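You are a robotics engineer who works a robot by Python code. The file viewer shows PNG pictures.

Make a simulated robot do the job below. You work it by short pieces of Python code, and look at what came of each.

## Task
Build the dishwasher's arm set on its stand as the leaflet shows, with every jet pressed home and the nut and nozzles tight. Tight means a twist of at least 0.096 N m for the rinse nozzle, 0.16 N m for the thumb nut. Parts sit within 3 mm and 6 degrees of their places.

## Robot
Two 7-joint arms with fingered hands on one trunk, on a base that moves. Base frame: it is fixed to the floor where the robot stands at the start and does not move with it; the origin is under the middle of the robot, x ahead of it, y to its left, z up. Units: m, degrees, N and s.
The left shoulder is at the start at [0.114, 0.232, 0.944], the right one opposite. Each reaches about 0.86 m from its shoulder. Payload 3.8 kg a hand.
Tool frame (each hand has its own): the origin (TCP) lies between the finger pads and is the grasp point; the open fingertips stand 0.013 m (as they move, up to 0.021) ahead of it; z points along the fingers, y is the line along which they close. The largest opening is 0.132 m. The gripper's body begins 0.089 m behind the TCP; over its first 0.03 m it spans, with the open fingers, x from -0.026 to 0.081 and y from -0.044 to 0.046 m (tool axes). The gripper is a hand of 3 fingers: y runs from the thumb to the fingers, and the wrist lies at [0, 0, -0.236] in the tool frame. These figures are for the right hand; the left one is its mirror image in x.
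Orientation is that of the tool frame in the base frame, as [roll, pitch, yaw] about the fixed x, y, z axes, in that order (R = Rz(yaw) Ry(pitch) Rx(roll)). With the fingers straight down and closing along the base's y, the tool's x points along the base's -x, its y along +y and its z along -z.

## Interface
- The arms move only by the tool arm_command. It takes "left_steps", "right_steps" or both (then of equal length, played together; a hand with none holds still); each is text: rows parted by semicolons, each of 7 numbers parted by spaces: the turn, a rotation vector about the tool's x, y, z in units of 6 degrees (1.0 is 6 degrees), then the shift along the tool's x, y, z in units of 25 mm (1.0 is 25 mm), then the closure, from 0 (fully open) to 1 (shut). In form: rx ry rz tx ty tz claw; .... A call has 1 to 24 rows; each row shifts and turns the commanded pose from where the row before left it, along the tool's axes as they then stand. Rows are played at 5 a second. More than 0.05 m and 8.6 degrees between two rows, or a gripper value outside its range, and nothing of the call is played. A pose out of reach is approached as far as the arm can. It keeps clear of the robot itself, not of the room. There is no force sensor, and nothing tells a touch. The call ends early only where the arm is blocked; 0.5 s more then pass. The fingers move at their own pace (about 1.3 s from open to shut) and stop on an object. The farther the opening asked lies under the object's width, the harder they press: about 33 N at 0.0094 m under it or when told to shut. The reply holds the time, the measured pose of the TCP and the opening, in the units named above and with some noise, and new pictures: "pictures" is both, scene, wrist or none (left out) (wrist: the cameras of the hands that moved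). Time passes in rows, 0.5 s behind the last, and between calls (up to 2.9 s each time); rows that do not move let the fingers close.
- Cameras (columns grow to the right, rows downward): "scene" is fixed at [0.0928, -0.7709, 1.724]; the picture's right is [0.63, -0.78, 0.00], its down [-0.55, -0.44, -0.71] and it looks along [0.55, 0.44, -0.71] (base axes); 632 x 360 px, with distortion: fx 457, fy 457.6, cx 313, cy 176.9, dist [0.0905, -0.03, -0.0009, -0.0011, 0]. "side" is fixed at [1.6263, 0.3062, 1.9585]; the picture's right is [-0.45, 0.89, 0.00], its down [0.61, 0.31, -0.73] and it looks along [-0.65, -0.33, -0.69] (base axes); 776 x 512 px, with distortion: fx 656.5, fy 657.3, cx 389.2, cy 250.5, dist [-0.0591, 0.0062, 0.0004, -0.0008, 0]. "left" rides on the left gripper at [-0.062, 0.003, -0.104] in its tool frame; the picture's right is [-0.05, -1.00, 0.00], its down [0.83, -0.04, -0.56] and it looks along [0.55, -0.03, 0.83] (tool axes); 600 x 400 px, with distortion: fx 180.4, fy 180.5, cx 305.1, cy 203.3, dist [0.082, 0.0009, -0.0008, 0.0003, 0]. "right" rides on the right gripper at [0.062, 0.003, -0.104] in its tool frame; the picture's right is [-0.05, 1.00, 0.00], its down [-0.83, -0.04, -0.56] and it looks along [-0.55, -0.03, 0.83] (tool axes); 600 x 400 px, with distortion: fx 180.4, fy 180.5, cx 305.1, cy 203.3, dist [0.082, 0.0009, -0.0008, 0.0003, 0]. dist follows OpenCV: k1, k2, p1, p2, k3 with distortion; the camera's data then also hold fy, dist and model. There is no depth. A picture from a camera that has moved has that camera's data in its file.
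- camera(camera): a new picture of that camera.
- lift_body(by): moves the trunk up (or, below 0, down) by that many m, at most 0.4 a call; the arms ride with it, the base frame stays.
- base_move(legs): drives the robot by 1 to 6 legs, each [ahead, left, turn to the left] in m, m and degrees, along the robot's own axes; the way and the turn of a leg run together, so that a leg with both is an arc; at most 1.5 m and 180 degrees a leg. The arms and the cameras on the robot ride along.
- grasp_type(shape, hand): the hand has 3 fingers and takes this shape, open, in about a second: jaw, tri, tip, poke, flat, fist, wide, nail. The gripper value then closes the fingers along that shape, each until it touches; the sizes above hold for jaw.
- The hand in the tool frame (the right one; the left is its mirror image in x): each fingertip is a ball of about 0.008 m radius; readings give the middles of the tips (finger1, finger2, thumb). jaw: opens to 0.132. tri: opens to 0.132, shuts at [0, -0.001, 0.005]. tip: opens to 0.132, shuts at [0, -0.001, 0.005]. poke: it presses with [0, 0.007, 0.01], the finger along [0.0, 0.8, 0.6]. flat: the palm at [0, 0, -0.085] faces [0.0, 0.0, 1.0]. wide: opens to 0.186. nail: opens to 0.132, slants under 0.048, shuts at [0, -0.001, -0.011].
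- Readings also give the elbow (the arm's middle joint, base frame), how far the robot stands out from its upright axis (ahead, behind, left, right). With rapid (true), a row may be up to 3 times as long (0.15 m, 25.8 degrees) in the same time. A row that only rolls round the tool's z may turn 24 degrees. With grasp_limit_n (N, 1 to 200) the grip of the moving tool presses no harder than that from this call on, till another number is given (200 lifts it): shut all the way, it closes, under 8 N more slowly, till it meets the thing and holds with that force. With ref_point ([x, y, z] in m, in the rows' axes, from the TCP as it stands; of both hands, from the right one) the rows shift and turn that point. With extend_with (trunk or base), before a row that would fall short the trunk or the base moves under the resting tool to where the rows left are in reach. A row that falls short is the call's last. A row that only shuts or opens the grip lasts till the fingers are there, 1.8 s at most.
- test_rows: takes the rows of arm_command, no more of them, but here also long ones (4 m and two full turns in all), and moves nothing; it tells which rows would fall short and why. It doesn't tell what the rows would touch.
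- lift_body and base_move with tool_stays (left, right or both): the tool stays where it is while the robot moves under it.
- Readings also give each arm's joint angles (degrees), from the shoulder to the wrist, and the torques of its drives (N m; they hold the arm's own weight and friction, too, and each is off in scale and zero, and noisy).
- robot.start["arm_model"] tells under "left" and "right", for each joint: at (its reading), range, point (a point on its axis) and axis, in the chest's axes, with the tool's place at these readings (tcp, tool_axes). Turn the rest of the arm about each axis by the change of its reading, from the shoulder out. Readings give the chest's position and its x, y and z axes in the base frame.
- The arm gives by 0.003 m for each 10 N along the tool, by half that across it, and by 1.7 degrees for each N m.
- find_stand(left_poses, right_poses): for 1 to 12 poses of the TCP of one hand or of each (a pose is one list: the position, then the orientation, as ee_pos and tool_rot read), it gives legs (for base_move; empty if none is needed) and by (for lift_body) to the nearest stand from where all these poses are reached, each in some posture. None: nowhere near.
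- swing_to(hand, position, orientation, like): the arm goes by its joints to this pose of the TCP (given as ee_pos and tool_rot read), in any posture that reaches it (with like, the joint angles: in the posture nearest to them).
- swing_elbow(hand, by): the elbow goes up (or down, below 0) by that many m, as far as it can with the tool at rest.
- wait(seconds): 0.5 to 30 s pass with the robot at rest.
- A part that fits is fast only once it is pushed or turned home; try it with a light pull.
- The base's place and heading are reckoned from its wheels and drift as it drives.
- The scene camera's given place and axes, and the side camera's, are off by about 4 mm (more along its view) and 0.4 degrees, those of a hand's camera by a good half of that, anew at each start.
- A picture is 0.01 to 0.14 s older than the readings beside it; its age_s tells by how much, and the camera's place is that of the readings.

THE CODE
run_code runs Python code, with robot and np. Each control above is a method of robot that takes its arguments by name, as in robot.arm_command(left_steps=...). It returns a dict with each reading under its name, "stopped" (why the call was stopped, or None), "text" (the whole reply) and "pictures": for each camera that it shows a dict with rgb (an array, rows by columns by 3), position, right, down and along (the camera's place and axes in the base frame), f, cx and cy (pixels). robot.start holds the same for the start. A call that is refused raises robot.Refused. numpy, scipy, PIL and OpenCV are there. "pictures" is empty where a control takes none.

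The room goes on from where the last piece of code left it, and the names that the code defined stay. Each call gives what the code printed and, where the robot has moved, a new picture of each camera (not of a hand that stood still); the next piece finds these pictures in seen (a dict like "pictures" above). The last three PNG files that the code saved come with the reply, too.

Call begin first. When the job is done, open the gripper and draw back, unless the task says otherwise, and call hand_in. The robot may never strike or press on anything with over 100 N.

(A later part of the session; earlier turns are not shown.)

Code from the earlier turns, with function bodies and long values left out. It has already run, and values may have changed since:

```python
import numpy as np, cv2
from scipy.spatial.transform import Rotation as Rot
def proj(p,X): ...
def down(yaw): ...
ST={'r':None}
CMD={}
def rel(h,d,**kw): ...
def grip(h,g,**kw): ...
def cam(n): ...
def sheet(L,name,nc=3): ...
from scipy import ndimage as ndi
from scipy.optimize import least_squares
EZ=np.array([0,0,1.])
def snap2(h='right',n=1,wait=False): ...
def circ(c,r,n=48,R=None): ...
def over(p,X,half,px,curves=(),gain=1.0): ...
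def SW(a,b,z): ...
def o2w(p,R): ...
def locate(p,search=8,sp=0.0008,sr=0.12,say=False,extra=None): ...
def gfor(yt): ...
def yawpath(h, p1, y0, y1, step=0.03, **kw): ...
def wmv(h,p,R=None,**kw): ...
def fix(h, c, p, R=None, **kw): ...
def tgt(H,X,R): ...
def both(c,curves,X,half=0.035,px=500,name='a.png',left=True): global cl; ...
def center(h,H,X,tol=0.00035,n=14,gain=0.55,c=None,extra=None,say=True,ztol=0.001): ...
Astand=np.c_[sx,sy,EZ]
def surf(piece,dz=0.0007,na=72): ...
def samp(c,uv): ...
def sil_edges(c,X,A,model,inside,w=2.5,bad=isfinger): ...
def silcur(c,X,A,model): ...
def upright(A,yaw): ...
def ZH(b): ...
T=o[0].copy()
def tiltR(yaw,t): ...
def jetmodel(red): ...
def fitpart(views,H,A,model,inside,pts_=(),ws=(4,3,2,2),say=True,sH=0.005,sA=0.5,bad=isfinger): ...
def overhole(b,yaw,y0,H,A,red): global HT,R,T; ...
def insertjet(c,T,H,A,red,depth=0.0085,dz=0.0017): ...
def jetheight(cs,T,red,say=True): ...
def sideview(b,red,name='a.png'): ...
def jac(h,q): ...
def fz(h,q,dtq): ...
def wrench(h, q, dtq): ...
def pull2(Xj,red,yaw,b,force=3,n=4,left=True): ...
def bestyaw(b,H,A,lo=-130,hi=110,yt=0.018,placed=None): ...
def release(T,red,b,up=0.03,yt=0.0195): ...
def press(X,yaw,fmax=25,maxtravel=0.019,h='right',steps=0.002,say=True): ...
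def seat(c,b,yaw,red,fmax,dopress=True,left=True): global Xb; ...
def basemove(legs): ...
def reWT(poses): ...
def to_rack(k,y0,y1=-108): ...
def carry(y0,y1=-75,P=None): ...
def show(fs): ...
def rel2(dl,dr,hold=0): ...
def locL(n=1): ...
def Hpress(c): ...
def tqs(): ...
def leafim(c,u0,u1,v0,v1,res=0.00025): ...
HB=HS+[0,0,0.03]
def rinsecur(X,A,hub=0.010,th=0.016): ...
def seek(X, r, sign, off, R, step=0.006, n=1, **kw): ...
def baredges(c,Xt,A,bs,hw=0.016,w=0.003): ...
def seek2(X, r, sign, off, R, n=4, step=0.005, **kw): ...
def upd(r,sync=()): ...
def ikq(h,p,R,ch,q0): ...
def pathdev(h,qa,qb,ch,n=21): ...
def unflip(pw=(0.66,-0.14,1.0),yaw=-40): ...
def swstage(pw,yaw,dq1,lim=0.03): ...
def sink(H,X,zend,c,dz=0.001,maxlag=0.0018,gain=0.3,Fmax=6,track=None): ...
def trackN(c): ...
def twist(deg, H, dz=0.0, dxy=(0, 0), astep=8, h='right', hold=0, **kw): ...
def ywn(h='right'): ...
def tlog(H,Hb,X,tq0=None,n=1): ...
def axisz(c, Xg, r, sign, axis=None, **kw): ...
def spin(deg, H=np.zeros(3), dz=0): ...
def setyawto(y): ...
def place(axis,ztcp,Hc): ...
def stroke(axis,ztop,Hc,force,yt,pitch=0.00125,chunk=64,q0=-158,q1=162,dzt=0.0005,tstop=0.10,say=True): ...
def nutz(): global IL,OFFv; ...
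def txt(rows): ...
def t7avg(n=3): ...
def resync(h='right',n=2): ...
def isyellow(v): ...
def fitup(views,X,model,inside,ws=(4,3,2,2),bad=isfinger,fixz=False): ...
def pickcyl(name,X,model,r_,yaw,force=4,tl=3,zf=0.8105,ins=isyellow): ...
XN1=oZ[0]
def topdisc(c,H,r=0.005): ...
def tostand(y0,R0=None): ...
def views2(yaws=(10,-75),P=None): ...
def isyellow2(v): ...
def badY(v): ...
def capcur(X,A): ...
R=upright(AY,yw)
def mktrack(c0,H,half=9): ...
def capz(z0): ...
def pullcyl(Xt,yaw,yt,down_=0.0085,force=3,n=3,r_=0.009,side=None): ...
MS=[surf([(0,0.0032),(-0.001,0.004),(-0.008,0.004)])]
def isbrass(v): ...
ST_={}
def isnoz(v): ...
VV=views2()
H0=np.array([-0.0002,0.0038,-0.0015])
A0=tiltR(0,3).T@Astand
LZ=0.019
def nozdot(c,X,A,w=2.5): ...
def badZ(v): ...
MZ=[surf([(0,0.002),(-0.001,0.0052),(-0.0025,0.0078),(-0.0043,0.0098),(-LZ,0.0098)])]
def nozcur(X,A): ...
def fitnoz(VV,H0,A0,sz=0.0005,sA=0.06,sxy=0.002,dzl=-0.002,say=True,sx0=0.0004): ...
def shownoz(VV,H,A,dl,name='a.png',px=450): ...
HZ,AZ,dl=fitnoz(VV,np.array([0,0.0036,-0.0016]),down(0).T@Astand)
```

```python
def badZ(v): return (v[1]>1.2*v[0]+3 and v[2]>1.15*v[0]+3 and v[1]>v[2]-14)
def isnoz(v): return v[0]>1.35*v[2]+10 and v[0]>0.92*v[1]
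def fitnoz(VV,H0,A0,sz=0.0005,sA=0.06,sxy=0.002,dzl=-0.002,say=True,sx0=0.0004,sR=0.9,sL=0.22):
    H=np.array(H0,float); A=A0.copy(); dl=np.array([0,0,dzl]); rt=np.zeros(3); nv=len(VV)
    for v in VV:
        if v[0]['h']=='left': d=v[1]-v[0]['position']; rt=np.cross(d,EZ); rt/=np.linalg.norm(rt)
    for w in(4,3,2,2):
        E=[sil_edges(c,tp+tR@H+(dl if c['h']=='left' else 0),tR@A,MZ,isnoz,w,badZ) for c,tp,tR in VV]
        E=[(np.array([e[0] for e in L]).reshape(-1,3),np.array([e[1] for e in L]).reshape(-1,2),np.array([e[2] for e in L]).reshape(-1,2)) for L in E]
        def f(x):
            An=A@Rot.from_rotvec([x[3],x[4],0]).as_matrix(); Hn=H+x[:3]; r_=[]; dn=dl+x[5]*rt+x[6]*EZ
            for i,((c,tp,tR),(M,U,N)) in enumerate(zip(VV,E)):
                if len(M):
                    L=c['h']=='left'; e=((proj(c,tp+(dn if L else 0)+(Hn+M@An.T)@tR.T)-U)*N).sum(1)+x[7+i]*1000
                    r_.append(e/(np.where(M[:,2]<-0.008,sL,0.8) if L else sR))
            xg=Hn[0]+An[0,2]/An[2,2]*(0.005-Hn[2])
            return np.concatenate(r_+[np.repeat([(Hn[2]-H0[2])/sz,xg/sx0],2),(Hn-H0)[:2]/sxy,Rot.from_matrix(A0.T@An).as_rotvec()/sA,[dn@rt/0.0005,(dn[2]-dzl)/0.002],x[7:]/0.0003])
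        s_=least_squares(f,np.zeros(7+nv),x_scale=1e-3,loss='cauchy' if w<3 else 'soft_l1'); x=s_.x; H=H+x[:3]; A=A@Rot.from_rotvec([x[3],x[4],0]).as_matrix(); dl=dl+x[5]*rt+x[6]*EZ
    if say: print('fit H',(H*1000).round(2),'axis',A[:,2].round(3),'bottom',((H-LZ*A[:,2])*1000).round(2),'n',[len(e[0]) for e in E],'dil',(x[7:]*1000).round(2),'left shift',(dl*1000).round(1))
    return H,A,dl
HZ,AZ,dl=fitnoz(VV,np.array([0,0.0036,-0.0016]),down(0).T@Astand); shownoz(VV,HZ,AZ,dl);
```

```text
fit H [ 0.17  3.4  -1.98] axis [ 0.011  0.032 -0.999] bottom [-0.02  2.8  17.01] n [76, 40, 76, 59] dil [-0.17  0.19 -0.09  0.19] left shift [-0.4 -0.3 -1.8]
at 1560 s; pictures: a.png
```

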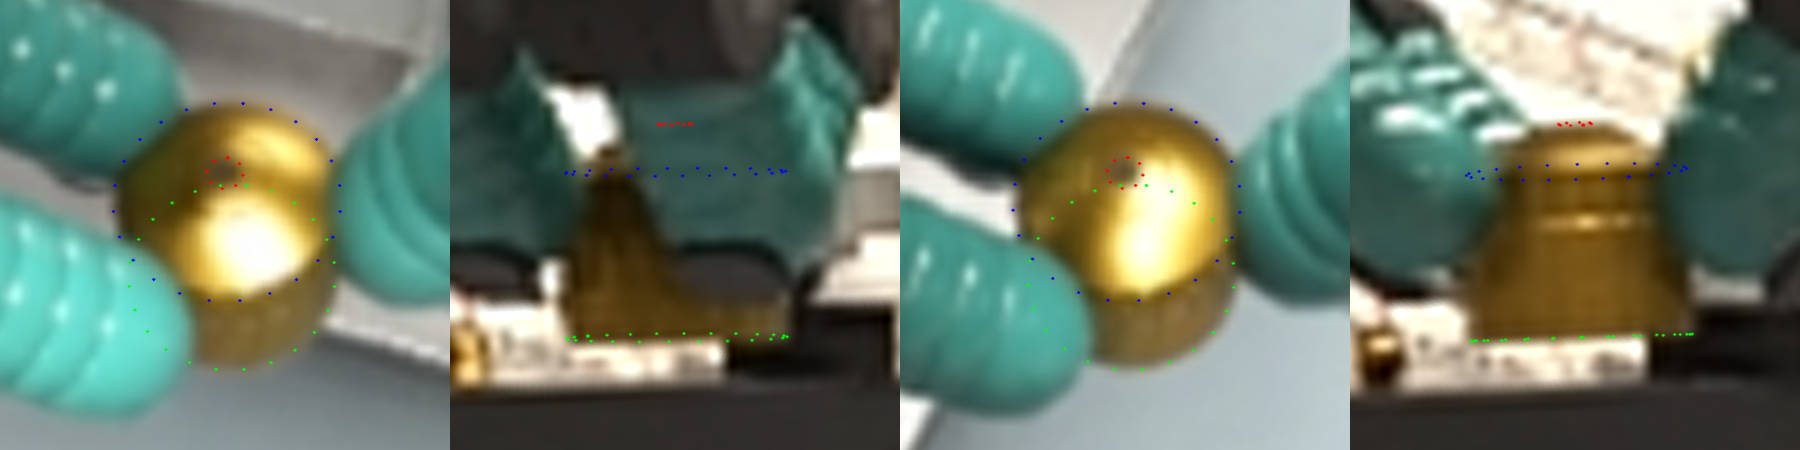

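```python
def overstud(b,yaw,y0,H,A,zs=None):
    global T,HB,R
    R=upright(A,yaw); HB=H-LZ*A[:,2]; X=ST_[b]
    w=o2w(*CMD['right'])[0]; wmv('right',[w[0],w[1],1.0],say=False,step=0.02)
    if b<0: yawpath('right',[0.66,X[1],1.0],y0,(y0+yaw)/2,say=False,step=0.02); y0=(y0+yaw)/2
    yawpath('right',[X[0]-0.005,X[1],1.0],y0,yaw,say=False,step=0.02)
    wmv('right',tgt(HB,X+[0,0,0.05],R),R,say=False,step=0.015); c=locate(snap2())
    fix('right',c,tgt(HB,X+[0,0,0.04],R),R,step=0.01,say=False); c=locate(snap2(n=3),say=True)
    o=fitup([c],X,MS,isbrass,ws=(3,2,2),bad=lambda v:v[1]>1.2*v[0]+3,fixz=True); T=o[0]; print('stud seen off',((T-X)@Astand*1000).round(2),o[1:])
    i0=over(c,T+[0,0,0.0],0.04,450,silcur(c,T,np.eye(3),MS)+nozcur(c['wp']+c['wR']@H,c['wR']@A))
    cl=locL(3); i1=over(cl,X,0.03,450,silcur(cl,T,np.eye(3),MS)); sheet([i0,i1],'a.png')
    return c
bb=0.075; c=overstud(bb,45,-75,HZ,AZ)
```

```text
loc right n 56 res 0.07 dev mm [ 0.7 -0.1  0.4] deg [-0.02 -0.12  0.09] tcp [0.7398 0.2123 0.966 ]
stud seen off [-0.08 -0.05 -0.  ] (23, np.float64(0.1377629125408782), np.float64(-0.4394540625530126))
at 1568 s; pictures: scene, right, side, a.png
```

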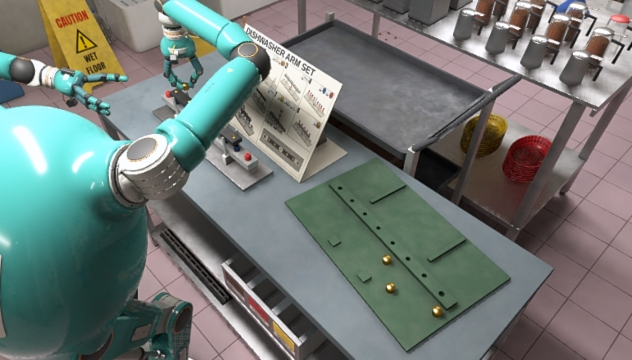

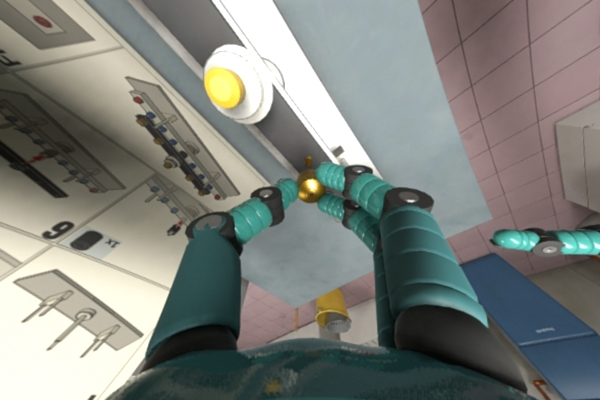

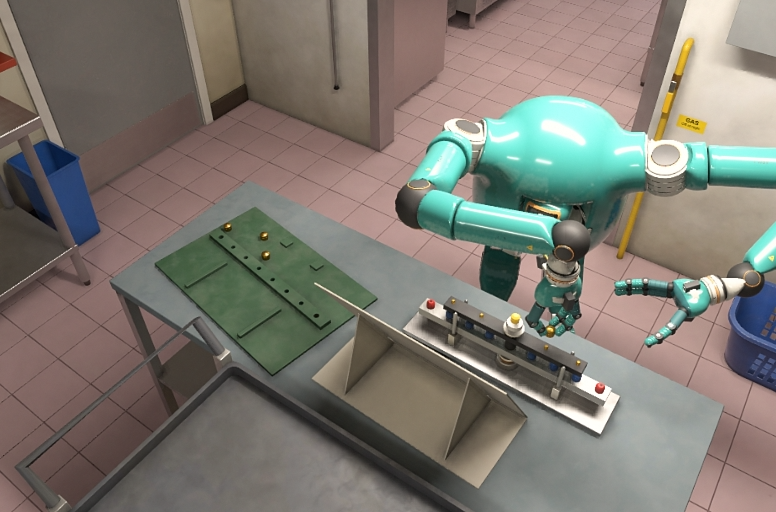

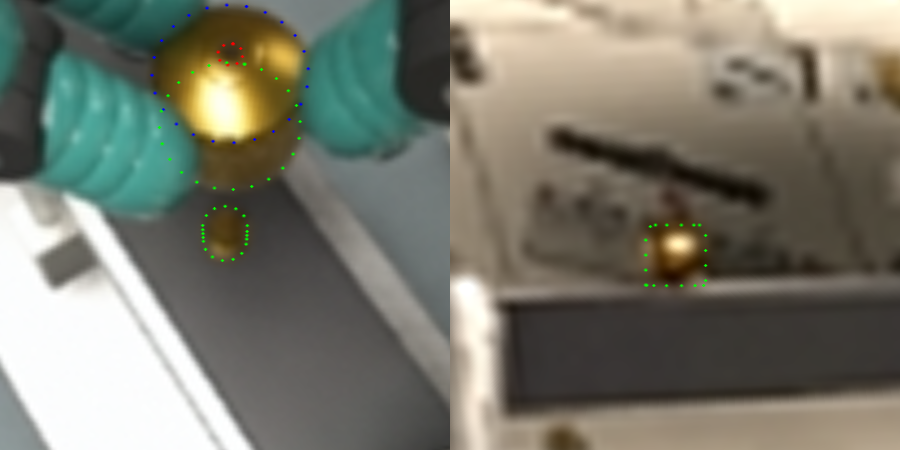

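```python
def mkbar(b=0.152):
    cl=locL(3); X=np.r_[SW(-0.016,b,0)[:2],0.8925]; uv=proj(cl,X); x,y=int(round(uv[0])),int(round(uv[1])); sc=np.linalg.norm(proj(cl,X+[0,0,0.001])-uv)
    def prof(im): return cv2.resize(im[y-20:y+21,x-2:x+3].astype(np.float32).mean((1,2))[:,None],(1,410),interpolation=cv2.INTER_CUBIC)[:,0]
    def mid(im):
        p=prof(im); g=np.gradient(ndi.gaussian_filter1d(p,6)); d=int(round(0.014*1000*sc*10)); s=-g[:-d]+g[d:]; return (s.argmax()+d/2)/10
    m0=mid(cl['rgb'])
    return lambda: round(float((mid(cam('left')['rgb'])-m0)/sc),1)
barz=mkbar(); print(barz())
c=center('right',HB,T+[0,0,0.008],tol=0.0009,n=4,c=c)
c=center('right',HB,T+[0,0,0.002],tol=0.0003,n=10,ztol=0.0007)
trZ=mktrack(c,HZ+[0,0,0.004],8)
c,ok=sink(HB,T,0.9005,c,dz=0.001,maxlag=0.0026,Fmax=3.5,gain=0.3,track=lambda c:(trZ(c),'bar end',barz()))
both(c,nozcur(c['wp']+c['wR']@HZ,c['wR']@AZ),T+[0,0,0.003],half=0.03)
```

```text
0.0
center [0.79, 0.78] err [0.76 0.17 0.11] n 40 res 0.11
center [0.77, 0.37, 0.81, 0.19] err [-0.19  0.05 -0.03] n 40 res 0.10
  z 0.9094 lag -0.1 lat [ 0.36 -0.11] F [ 0.1 -0.  -0.1] fz 0.1 t7 0.090 ((0.0, 0.0, 1.0), 'bar end', -4.4)
  z 0.9083 lag -0.2 lat [ 0.33 -0.22] F [ 0.2 -0.  -0.1] fz 0.0 t7 0.070 ((0.0, 0.0, 1.0), 'bar end', -4.5)
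  z 0.9065 lag -1.1 lat [ 0.24 -0.18] F [ 0.  -0.2  2. ] fz -2.0 t7 0.120 ((-0.2, 0.2, 0.99), 'bar end', -3.6)
  z 0.9068 lag 0.3 lat [ 0.34 -0.26] F [ 0.3  0.4 -0. ] fz -0.2 t7 0.120 ((-0.2, 0.2, 0.99), 'bar end', 2.5)
  z 0.9055 lag -0.0 lat [-0.28  0.25] F [-0.1  0.4  0.3] fz -0.5 t7 0.120 ((-0.2, 0.0, 0.99), 'bar end', -5.2)
  z 0.9048 lag 0.3 lat [-0.39  0.2 ] F [ 0.   0.3 -0.6] fz 0.5 t7 0.090 ((0.0, 0.0, 0.99), 'bar end', -6.3)
  z 0.9039 lag 0.4 lat [ 0.31 -0.18] F [ 0.  -0.8 -0.8] fz 1.0 t7 0.040 ((0.2, 0.2, 0.99), 'bar end', -8.3)
  z 0.9029 lag 0.4 lat [ 0.45 -0.04] F [ 0.2 -0.6 -1.7] fz 1.9 t7 0.080 ((0.2, 0.2, 0.99), 'bar end', -10.4)
  z 0.9024 lag 0.9 lat [0.48 0.07] F [-0.  -0.4 -2.5] fz 2.7 t7 0.060 ((0.2, 0.4, 0.99), 'bar end', -11.1)
  z 0.9018 lag 1.3 lat [0.36 0.09] F [-0.1 -0.2 -4.2] fz 4.4 t7 0.070 ((0.2, 0.4, 0.99), 'bar end', -11.3)
  resists
loc left n 45 res 0.13 dev mm [-0.   2.   0.3] deg [-0.23 -0.31 -0.01] tcp [0.5987 0.36   0.9419]
at 1576 s; pictures: scene, right, side, a.png
```

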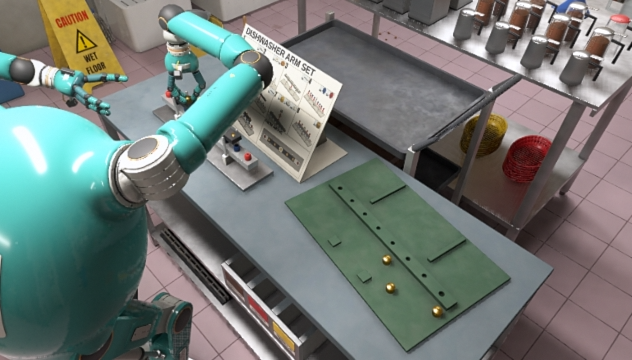

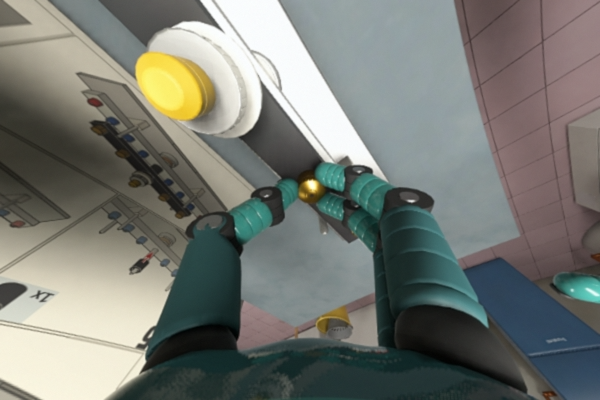

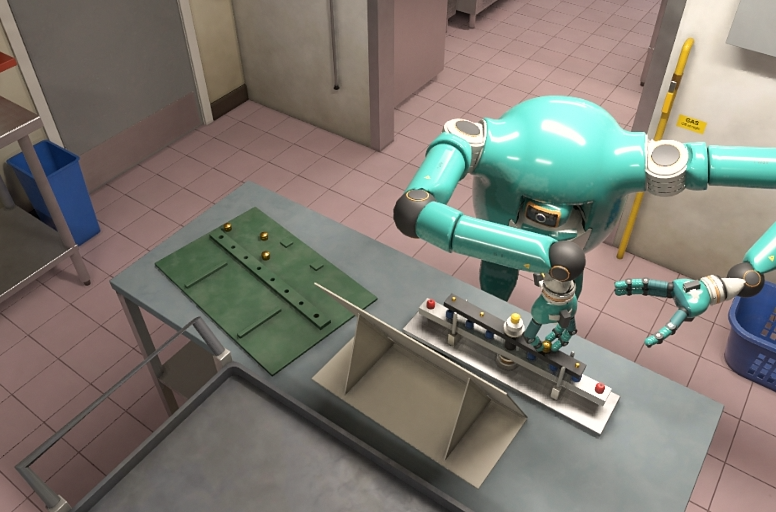

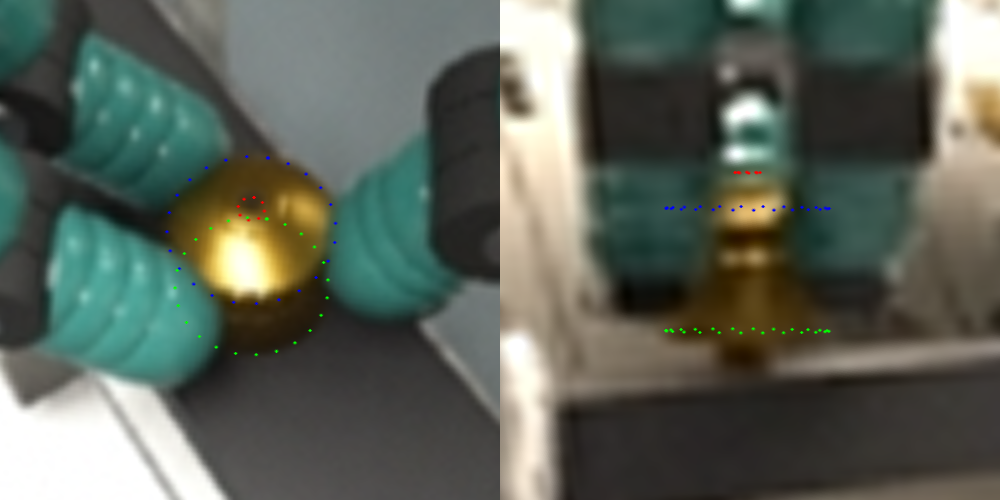

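```python
HcZ=HZ-0.007*AZ[:,2]
def twistZ(deg,P,dz=0.0,**kw):
    # about the vertical through the in-hand point P (hand may be tilted)
    R0=CMD['right'][1]; v=R0@P; v[2]=0; zt=R0[:,2]; v=v-zt*0; Hxy=np.linalg.solve(R0[:2,:2],v[:2])
    return twist(deg,np.r_[Hxy,0],dz=dz,**kw)
tq0=np.array(c['tq'])
for i in range(5):
    twistZ(40,HcZ,dz=-0.00012); c=tlog(HZ,HB,T); print('    ',trZ(c),barz())
    if c['tq'][6]>0.2: break
both(c,nozcur(c['wp']+c['wR']@HZ,c['wR']@AZ),T+[0,0,0.003],half=0.03)
```

```text
yaw 5 q7 -2 n 57 z 0.9014 cmdz 0.8986 lat [0.  0.6] cmdlat [-0.  -0.1] t7 0.14 t56 [0.09, 0.12] lag -0.14 op 0.0112 
     (-1.2, 1.0, 0.8) -12.0
yaw -35 q7 40 n 55 z 0.9008 cmdz 0.8985 lat [-1.   0.7] cmdlat [-0.  -0.1] t7 0.16 t56 [0.29, -0.6] lag -0.09 op 0.0111 
     (-1.8, 1.6, 0.78) -12.1
yaw -75 q7 80 n 58 z 0.8996 cmdz 0.8984 lat [-0.5  0.7] cmdlat [ 0.  -0.2] t7 0.14 t56 [0.11, -0.12] lag -0.15 op 0.011 
     (-4.0, 6.0, 0.85) 1.9
yaw -115 q7 120 n 54 z 0.9000 cmdz 0.8983 lat [-0.9  1. ] cmdlat [ 0.  -0.2] t7 0.04 t56 [0.26, -0.08] lag 0.09 op 0.0109 
     (-3.8, 6.0, 0.76) -5.3
yaw -155 q7 158 n 25 z 0.8992 cmdz 0.8981 lat [-0.1  0.5] cmdlat [-0.  -0.2] t7 0.06 t56 [0.47, 0.1] lag -0.14 op 0.0109 
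     (3.4, 6.0, 0.23) -5.2
loc left n 43 res 0.12 dev mm [-0.3  2.1  1. ] deg [-0.15 -0.29  0.08] tcp [0.5989 0.36   0.9424]
at 1583 s; pictures: scene, right, side, a.png
```

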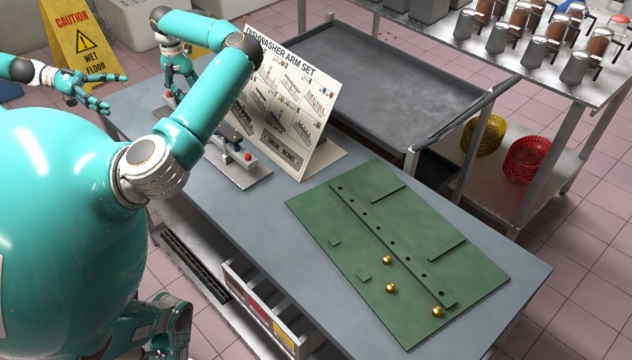

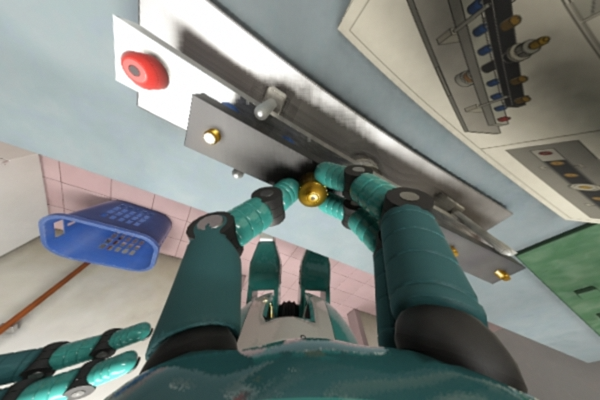

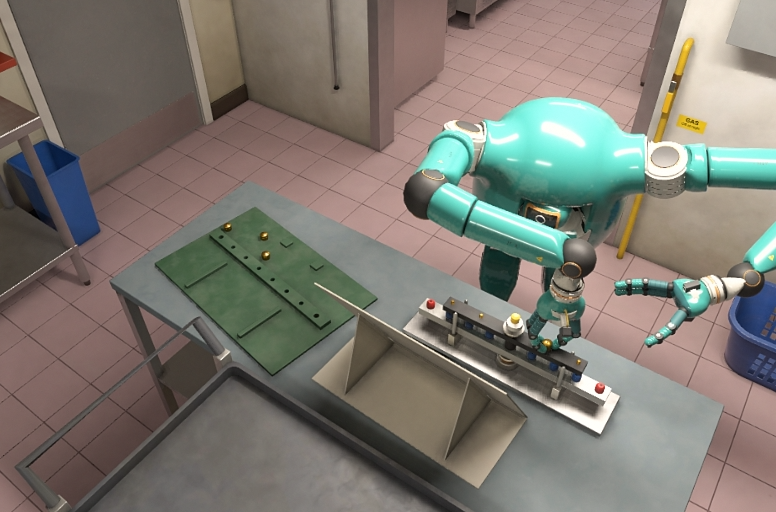

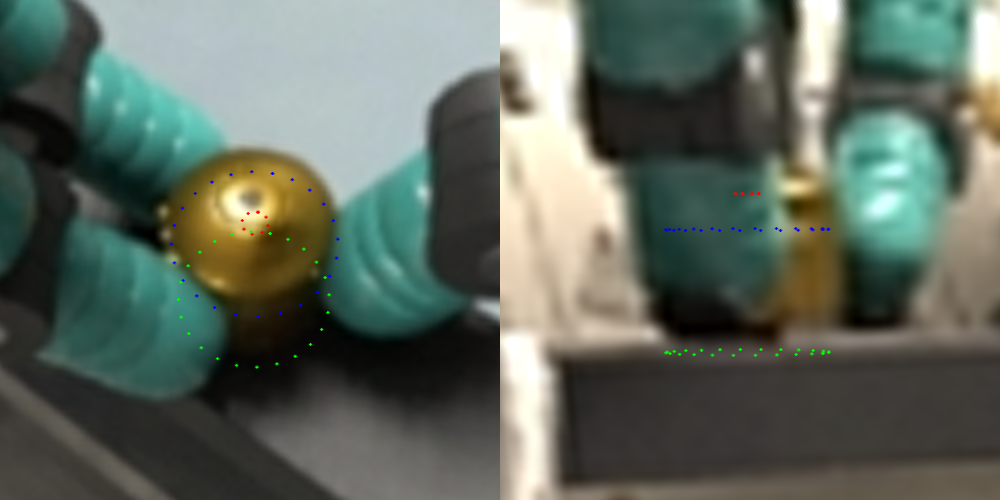

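```python
grip('right',gfor(0.0215),say=False,hold=2); rel('right',[0,0,0.012],step=0.004,say=False); rel('right',[0,0,0.035],step=0.012,say=False)
wmv('right',o2w(*CMD['right'])[0],down(ywn()),say=False)
def surveyZ(b,Xg,qs=(70,-35),name='a.png'):
    vs=[]
    for q in qs:
        spin(q-ST['r']['right_joint angles'][6]); vs.append(locate(snap2(n=3)))
    X=Xg.copy()
    for it in range(2):
        o=fitup(vs,X,MZ,isnoz,bad=badZ); X=o[0]
    cl=locL(4); print('nozzle top',X,((X-SW(0,b,0))@Astand*1000).round(1)[:2],o[1:],'n',[v['n'] for v in vs])
    ims=[over(v,X-[0,0,0.009],0.022,400,nozcur(X,np.eye(3))) for v in vs]+[over(cl,X-[0,0,0.012],0.022,400,nozcur(X,np.eye(3)))]
    if name: sheet(ims+[over(cl,np.r_[SW(0,0.06,0)[:2],0.9],0.09,400)],name,4)
    return X,vs[-1],ims
XZ,c,_=surveyZ(bb,T+[0,0,0.014])
```

```text
nozzle top [0.7365 0.2158 0.9216] [-2.1  0.7] (152, np.float64(0.17703786433687171), np.float64(0.08311143609753853)) n [84, 63]
at 1590 s; pictures: scene, right, side, a.png
```

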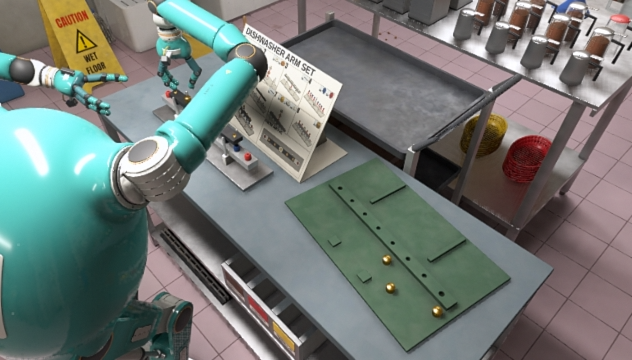

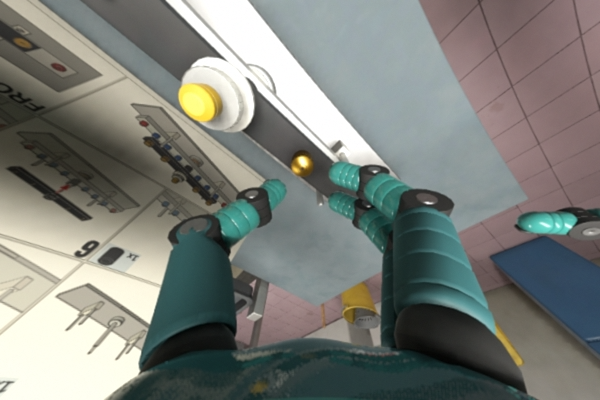

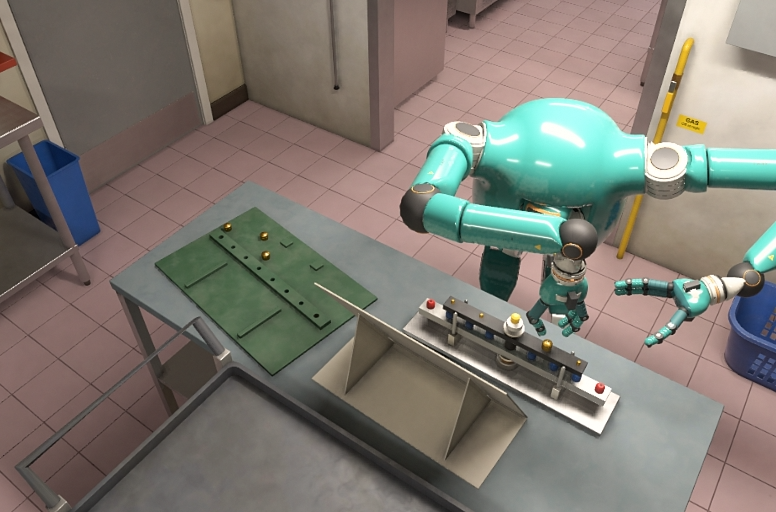

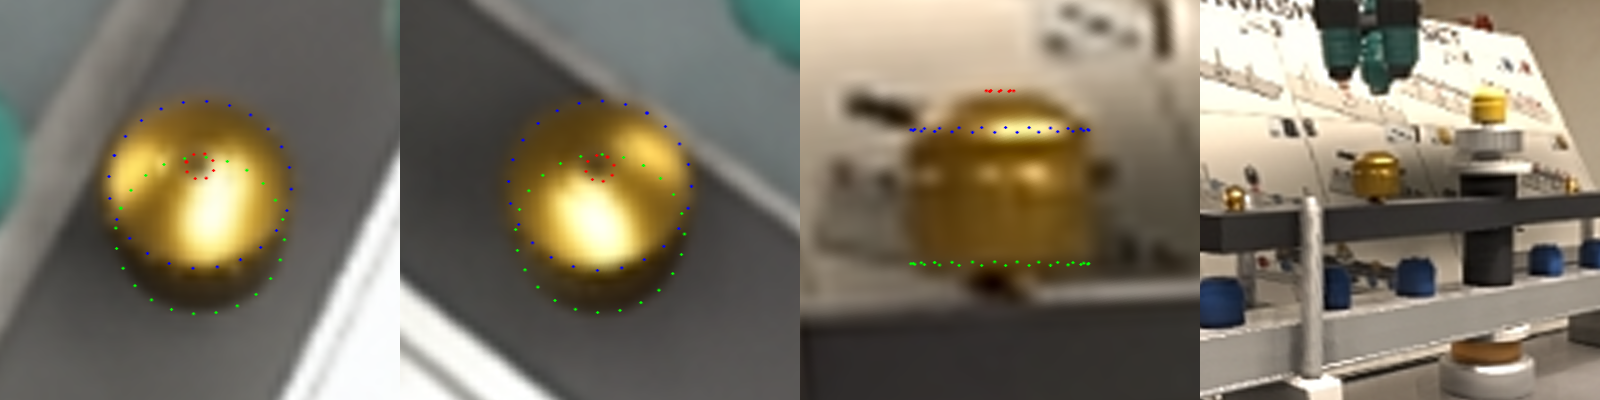

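```python
Hn=np.array([0,0.0032,0.0048])
def gotoZ(X,c=None,below=0.008,lift=0.0):
    Xc=X-[0,0,below-lift]; R_=down(ywn())
    c=locate(snap2()) if c is None else c
    fix('right',c,tgt(Hn,Xc+[0,0,0.012],R_),R_,step=0.01,say=False)
    c=center('right',Hn,Xc+[0,0,0.012],tol=0.0012,n=2,say=False,ztol=0.002)
    return center('right',Hn,Xc,tol=0.0005,n=5,c=c,ztol=0.0007,say=False)
def strokeZ(b,X,c=None,force=7,below=0.008,thr=0.2,chunk=32,q0=-158,q1=162,lift=None):
    lift=(0.007 if abs(b)>0.1 else 0.003) if lift is None else lift
    c=gotoZ(X,c,below,lift); e=X-[0,0,below-lift]-(c['wp']+c['wR']@Hn)
    twist(q0-ST['r']['right_joint angles'][6],Hn); rel('right',[0,0,-lift],step=0.004,say=False)
    grip('right',1.0,grasp_limit_n=force,hold=6,say=False); tips0=np.array(ST['r']['right_fingertips']); log=[]; done=0; tot=q1-q0; rise=False
    while done<tot-1:
        d=min(chunk,tot-done); r=twist(d,Hn,dz=-0.001*d/360); done+=d; log.append(r['right_joint torques'][6])
        if log[-1]>thr: rise=True; break
    print('start err',(e*1000).round(1),'t7',log,'tips',tips0[:,1:].ravel(),'->',np.array(r['right_fingertips'])[:,1:].ravel())
    return done,rise
def upZ():
    grip('right',gfor(0.0205),say=False,hold=2); rel('right',[0,0,0.012],step=0.004,say=False); rel('right',[0,0,0.033],step=0.012,say=False)
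allim=[]
for i in range(3):
    done,rise=strokeZ(bb,XZ,c); upZ(); XZ,c,ims=surveyZ(bb,XZ-[0,0,0.001*done/320],name=None); allim+=ims
    if rise: print('torque rose after',done); break
sheet(allim,'a.png',3)
```

```text
start err [-0.2  0.1  0.1] t7 [0.11, 0.14, 0.06, 0.11, 0.04, 0.11, 0.12, 0.12, 0.12, 0.13] tips [ 0.0151  0.005   0.0138  0.0056 -0.0129  0.0043] -> [ 0.0148  0.0059  0.0147  0.005  -0.0122  0.004 ]
nozzle top [0.7383 0.2156 0.9213] [-0.3  0.8] (147, np.float64(0.16115035478785922), np.float64(0.015490456116743316)) n [87, 64]
start err [-0.1 -0.4 -0.1] t7 [0.09, 0.05, 0.06, 0.15, 0.11, 0.11, 0.06, 0.06, 0.05, 0.12] tips [ 0.0141  0.005   0.015   0.0036 -0.013   0.0042] -> [ 0.0136  0.0051  0.0142  0.0044 -0.0123  0.0037]
nozzle top [0.7377 0.2157 0.9196] [-0.8  0.8] (141, np.float64(0.18127149848680307), np.float64(0.09156709818207322)) n [90, 62]
start err [ 0.1 -0.1 -0.5] t7 [0.12, 0.06, 0.14, 0.05, 0.13, 0.13, 0.12, 0.1, 0.23] tips [ 0.015   0.0047  0.0157  0.0051 -0.0132  0.0041] -> [ 0.0107  0.0036  0.0173  0.0063 -0.0124  0.0047]
nozzle top [0.7371 0.2158 0.9176] [-1.5  0.9] (144, np.float64(0.2557457484790773), np.float64(0.10005696946330811)) n [88, 63]
torque rose after 288
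at 1671 s; pictures: scene, side, a.png
```

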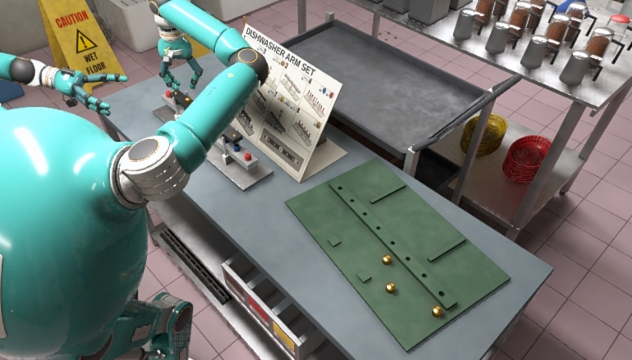

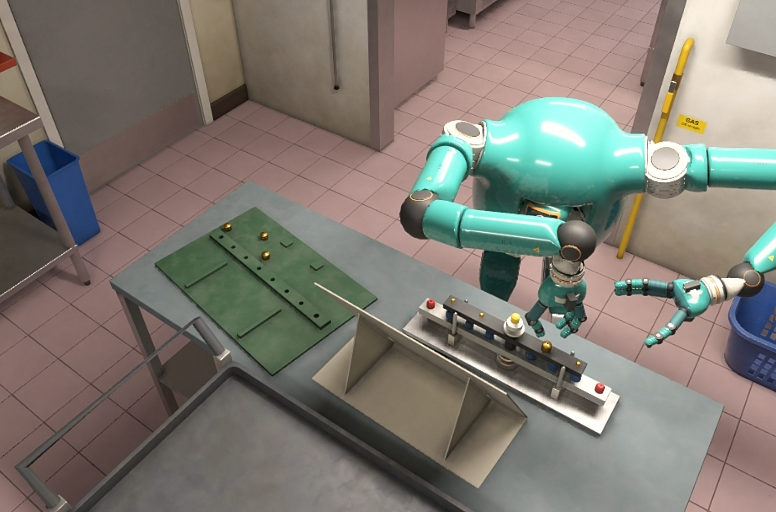

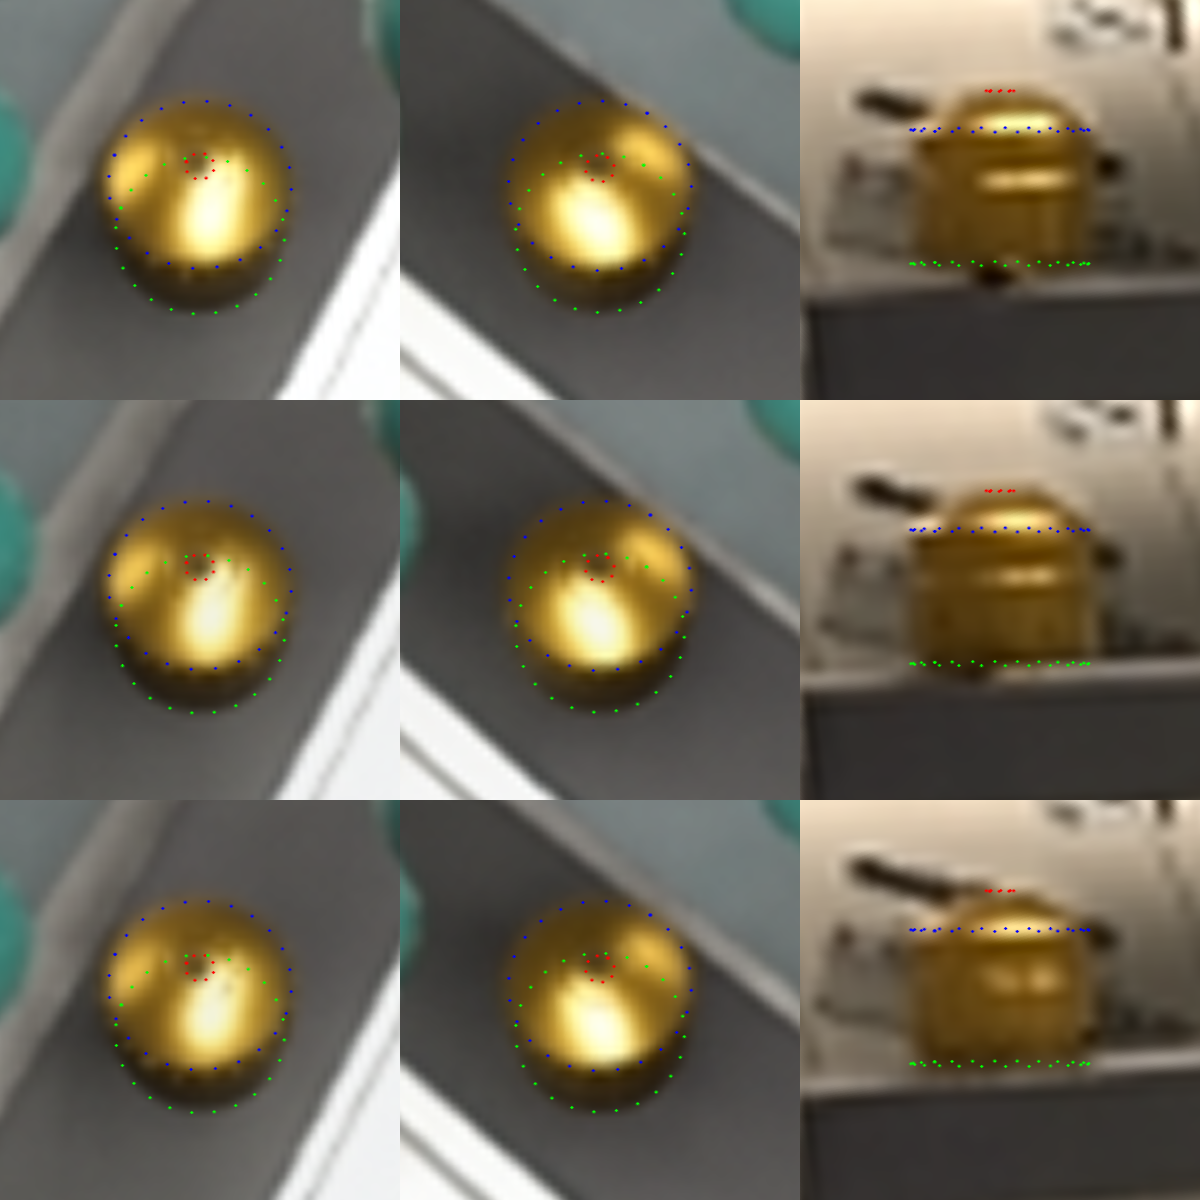

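```python
def tightZ(b,X,c=None,force=14,target=0.30,below=0.0075,stepd=3,nmax=16):
    c=gotoZ(X,c,below)
    fr=[twist(3,Hn)['right_joint torques'][6] for i in range(2)]
    grip('right',1.0,grasp_limit_n=5,hold=4,say=False); grip('right',1.0,grasp_limit_n=force,hold=4,say=False)
    c=locate(snap2()); lag0=np.degrees(Rot.from_matrix(c['wR']@o2w(*CMD['right'])[1].T).as_rotvec()[2]); ims=[over(c,X-[0,0,0.009],0.025,400,nozcur(X,np.eye(3)))]; print('free',fr,'tips',c['tips'].ravel()); hi=0
    for i in range(nmax):
        r=twist(stepd,Hn); t=r['right_joint torques'][6]; print('  q7',r['right_joint angles'][6],'t7',t,'t56',r['right_joint torques'][4:6],(np.array(r['right_fingertips'])*1000).round(1).ravel())
        hi=hi+1 if t>=target-0.015 else 0
        if t>=target+0.02 or hi>=2: break
    c=locate(snap2(n=2)); lag=np.degrees(Rot.from_matrix(c['wR']@o2w(*CMD['right'])[1].T).as_rotvec()[2]); print('wind-up %.2f deg'%(lag-lag0),'held',t7avg(2))
    ims+=[over(c,X-[0,0,0.009],0.025,400,nozcur(X,np.eye(3))),over(locL(3),X-[0,0,0.009],0.03,400)]; sheet(ims,'b.png',3)
    return t
tightZ(bb,XZ,c)
```

```text
free [0.09, 0.08] tips [ 0.012   0.0129  0.0049 -0.012   0.0128  0.0054  0.     -0.0128  0.0045]
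  q7 -25.7 t7 0.16 t56 [0.14, 0.18] [ 11.7  12.4   5.3 -12.   12.8   5.4   0.  -12.8   4.5]
  q7 -22.3 t7 0.21 t56 [0.17, 0.34] [ 11.7  12.4   5.3 -12.   12.8   5.4   0.  -12.8   4.5]
  q7 -19.3 t7 0.21 t56 [0.16, 0.58] [ 11.7  12.4   5.3 -12.   12.8   5.4  -0.3 -14.4   4.1]
  q7 -16.3 t7 0.2 t56 [0.24, 0.15] [ 11.4  11.3   5.4 -12.3  12.8   4.9  -0.7 -12.4   3.6]
  q7 -13.4 t7 0.18 t56 [0.24, 0.34] [ 11.4  11.3   5.4 -12.3  12.8   4.9  -0.7 -12.4   3.6]
  q7 -10.1 t7 0.18 t56 [0.22, 0.4] [ 11.7  10.    4.9 -12.3  12.8   4.9  -0.7 -12.4   3.6]
  q7 -7.2 t7 0.2 t56 [0.24, 0.54] [ 11.7  10.    4.9 -12.3  12.8   4.9  -0.7 -12.4   3.6]
  q7 -4.4 t7 0.24 t56 [0.27, 0.58] [ 11.2   9.6   4.6 -12.3  12.8   4.9  -0.7 -12.4   3.6]
  q7 -1.3 t7 0.24 t56 [0.33, 0.38] [ 11.2   9.6   4.6 -12.3  12.8   4.9  -0.7 -12.4   3.6]
  q7 1.7 t7 0.24 t56 [0.45, 0.2] [ 11.2   9.6   4.6 -12.3  12.8   4.9  -0.7 -12.4   3.6]
  q7 4.7 t7 0.27 t56 [0.35, 0.51] [ 11.2   9.6   4.6 -12.3  12.8   4.9  -0.7 -12.4   3.6]
  q7 7.8 t7 0.26 t56 [0.31, 0.47] [ 12.1  10.1   4.7 -12.3  12.8   4.9  -0.7 -12.4   3.6]
  q7 11.1 t7 0.24 t56 [0.2, 0.28] [ 12.6   9.5   3.5 -11.9  14.8   5.2  -0.7 -12.4   3.6]
  q7 14.0 t7 0.17 t56 [0.25, 0.34] [ 11.4   8.9   3.8 -11.9  14.8   5.2  -0.7 -12.4   3.6]
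  q7 17.1 t7 0.13 t56 [0.23, 0.18] [ 11.4   8.9   3.8 -11.9  14.8   5.2  -0.7 -12.4   3.6]
  q7 20.0 t7 0.14 t56 [0.23, 0.26] [ 11.4   8.9   3.8 -11.9  14.8   5.2   0.  -12.5   4.1]
wind-up 0.17 deg held [0.17, 0.18]
at 1687 s; pictures: scene, right, side, b.png
```

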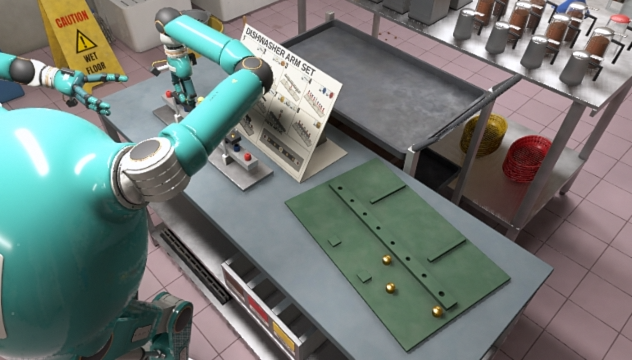

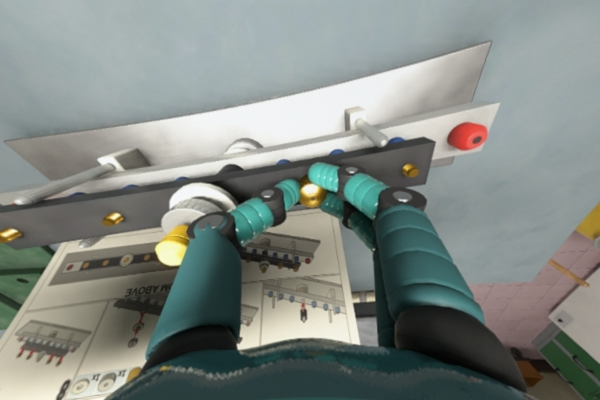

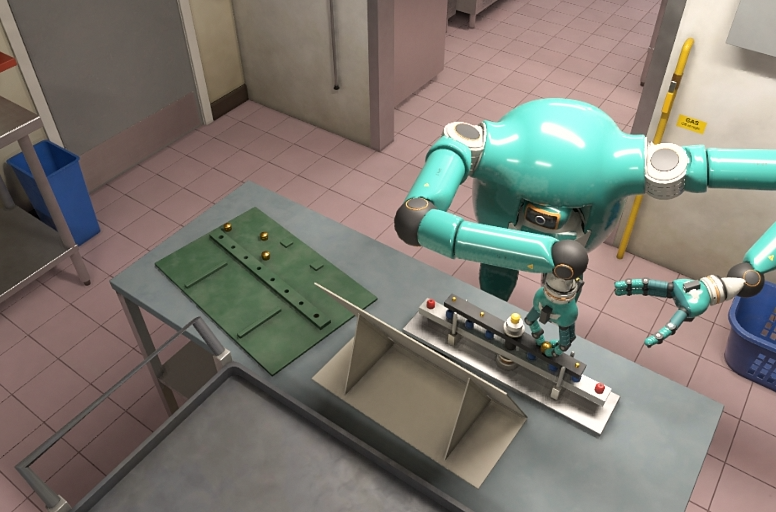

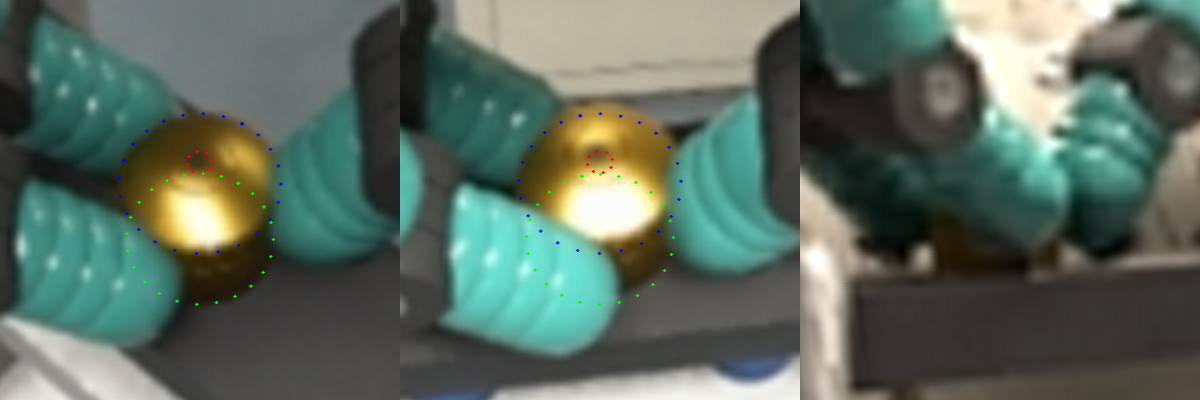

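```python
upZ(); XZ,c,ims=surveyZ(bb,XZ,qs=(-35,80),name=None)
Hn0=Hn.copy(); Hn=np.array([0.0008,0.0032,0.0048])
tightZ(bb,XZ,c,below=0.008,nmax=13); Hn=Hn0
```

```text
nozzle top [0.739  0.2152 0.9168] [0.5 0.5] (137, np.float64(0.2217765342922725), np.float64(0.06693973224916422)) n [61, 75]
free [0.08, 0.11] tips [ 0.0114  0.0138  0.0054 -0.0119  0.0134  0.0048 -0.0005 -0.0127  0.0033]
  q7 88.7 t7 0.14 t56 [0.1, 0.33] [ 12.4  14.2   4.5 -11.9  13.4   4.8  -0.5 -12.7   3.3]
  q7 91.6 t7 0.14 t56 [0.16, 0.31] [ 12.4  14.2   4.5 -11.9  13.4   4.8  -0.5 -12.7   3.3]
  q7 94.5 t7 0.19 t56 [0.15, 0.23] [ 12.   14.2   4.4 -11.9  12.2   4.9  -0.5 -12.7   3.3]
  q7 97.5 t7 0.22 t56 [0.26, 0.43] [ 12.2  13.7   3.8 -11.9  12.2   4.9  -0.5 -12.7   3.3]
  q7 100.7 t7 0.24 t56 [0.33, 0.53] [ 12.2  13.7   3.8 -11.9  12.2   4.9  -0.5 -12.7   3.3]
  q7 103.8 t7 0.29 t56 [0.22, 0.26] [ 12.2  12.9   3.7 -11.8  12.4   5.6  -0.5 -12.7   3.3]
  q7 106.3 t7 0.27 t56 [-0.07, 0.38] [ 12.2  12.9   3.7 -11.8  12.4   5.6  -0.5 -12.7   3.3]
  q7 109.6 t7 0.3 t56 [0.2, 0.17] [ 12.2  12.9   3.7 -11.8  12.4   5.6  -0.5 -12.7   3.3]
  q7 112.4 t7 0.24 t56 [0.25, 0.24] [ 12.2  12.9   3.7 -11.8  12.4   5.6  -0.5 -12.7   3.3]
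  q7 115.5 t7 0.22 t56 [0.16, 0.04] [ 11.9  12.3   3.6 -11.8  12.4   5.6  -0.5 -12.7   3.3]
  q7 118.5 t7 0.23 t56 [0.16, -0.07] [ 11.9  12.3   3.6 -11.8  13.3   4.9  -0.5 -12.7   3.3]
  q7 121.5 t7 0.26 t56 [0.5, -0.21] [ 12.2  10.7   4.2 -11.8  13.3   4.9  -0.5 -12.7   3.3]
  q7 124.1 t7 0.26 t56 [0.41, -0.31] [ 12.2  10.7   4.2 -11.8  13.3   4.9  -0.5 -12.7   3.3]
wind-up 0.21 deg held [0.26, 0.25]
at 1707 s; pictures: scene, right, side, b.png
```

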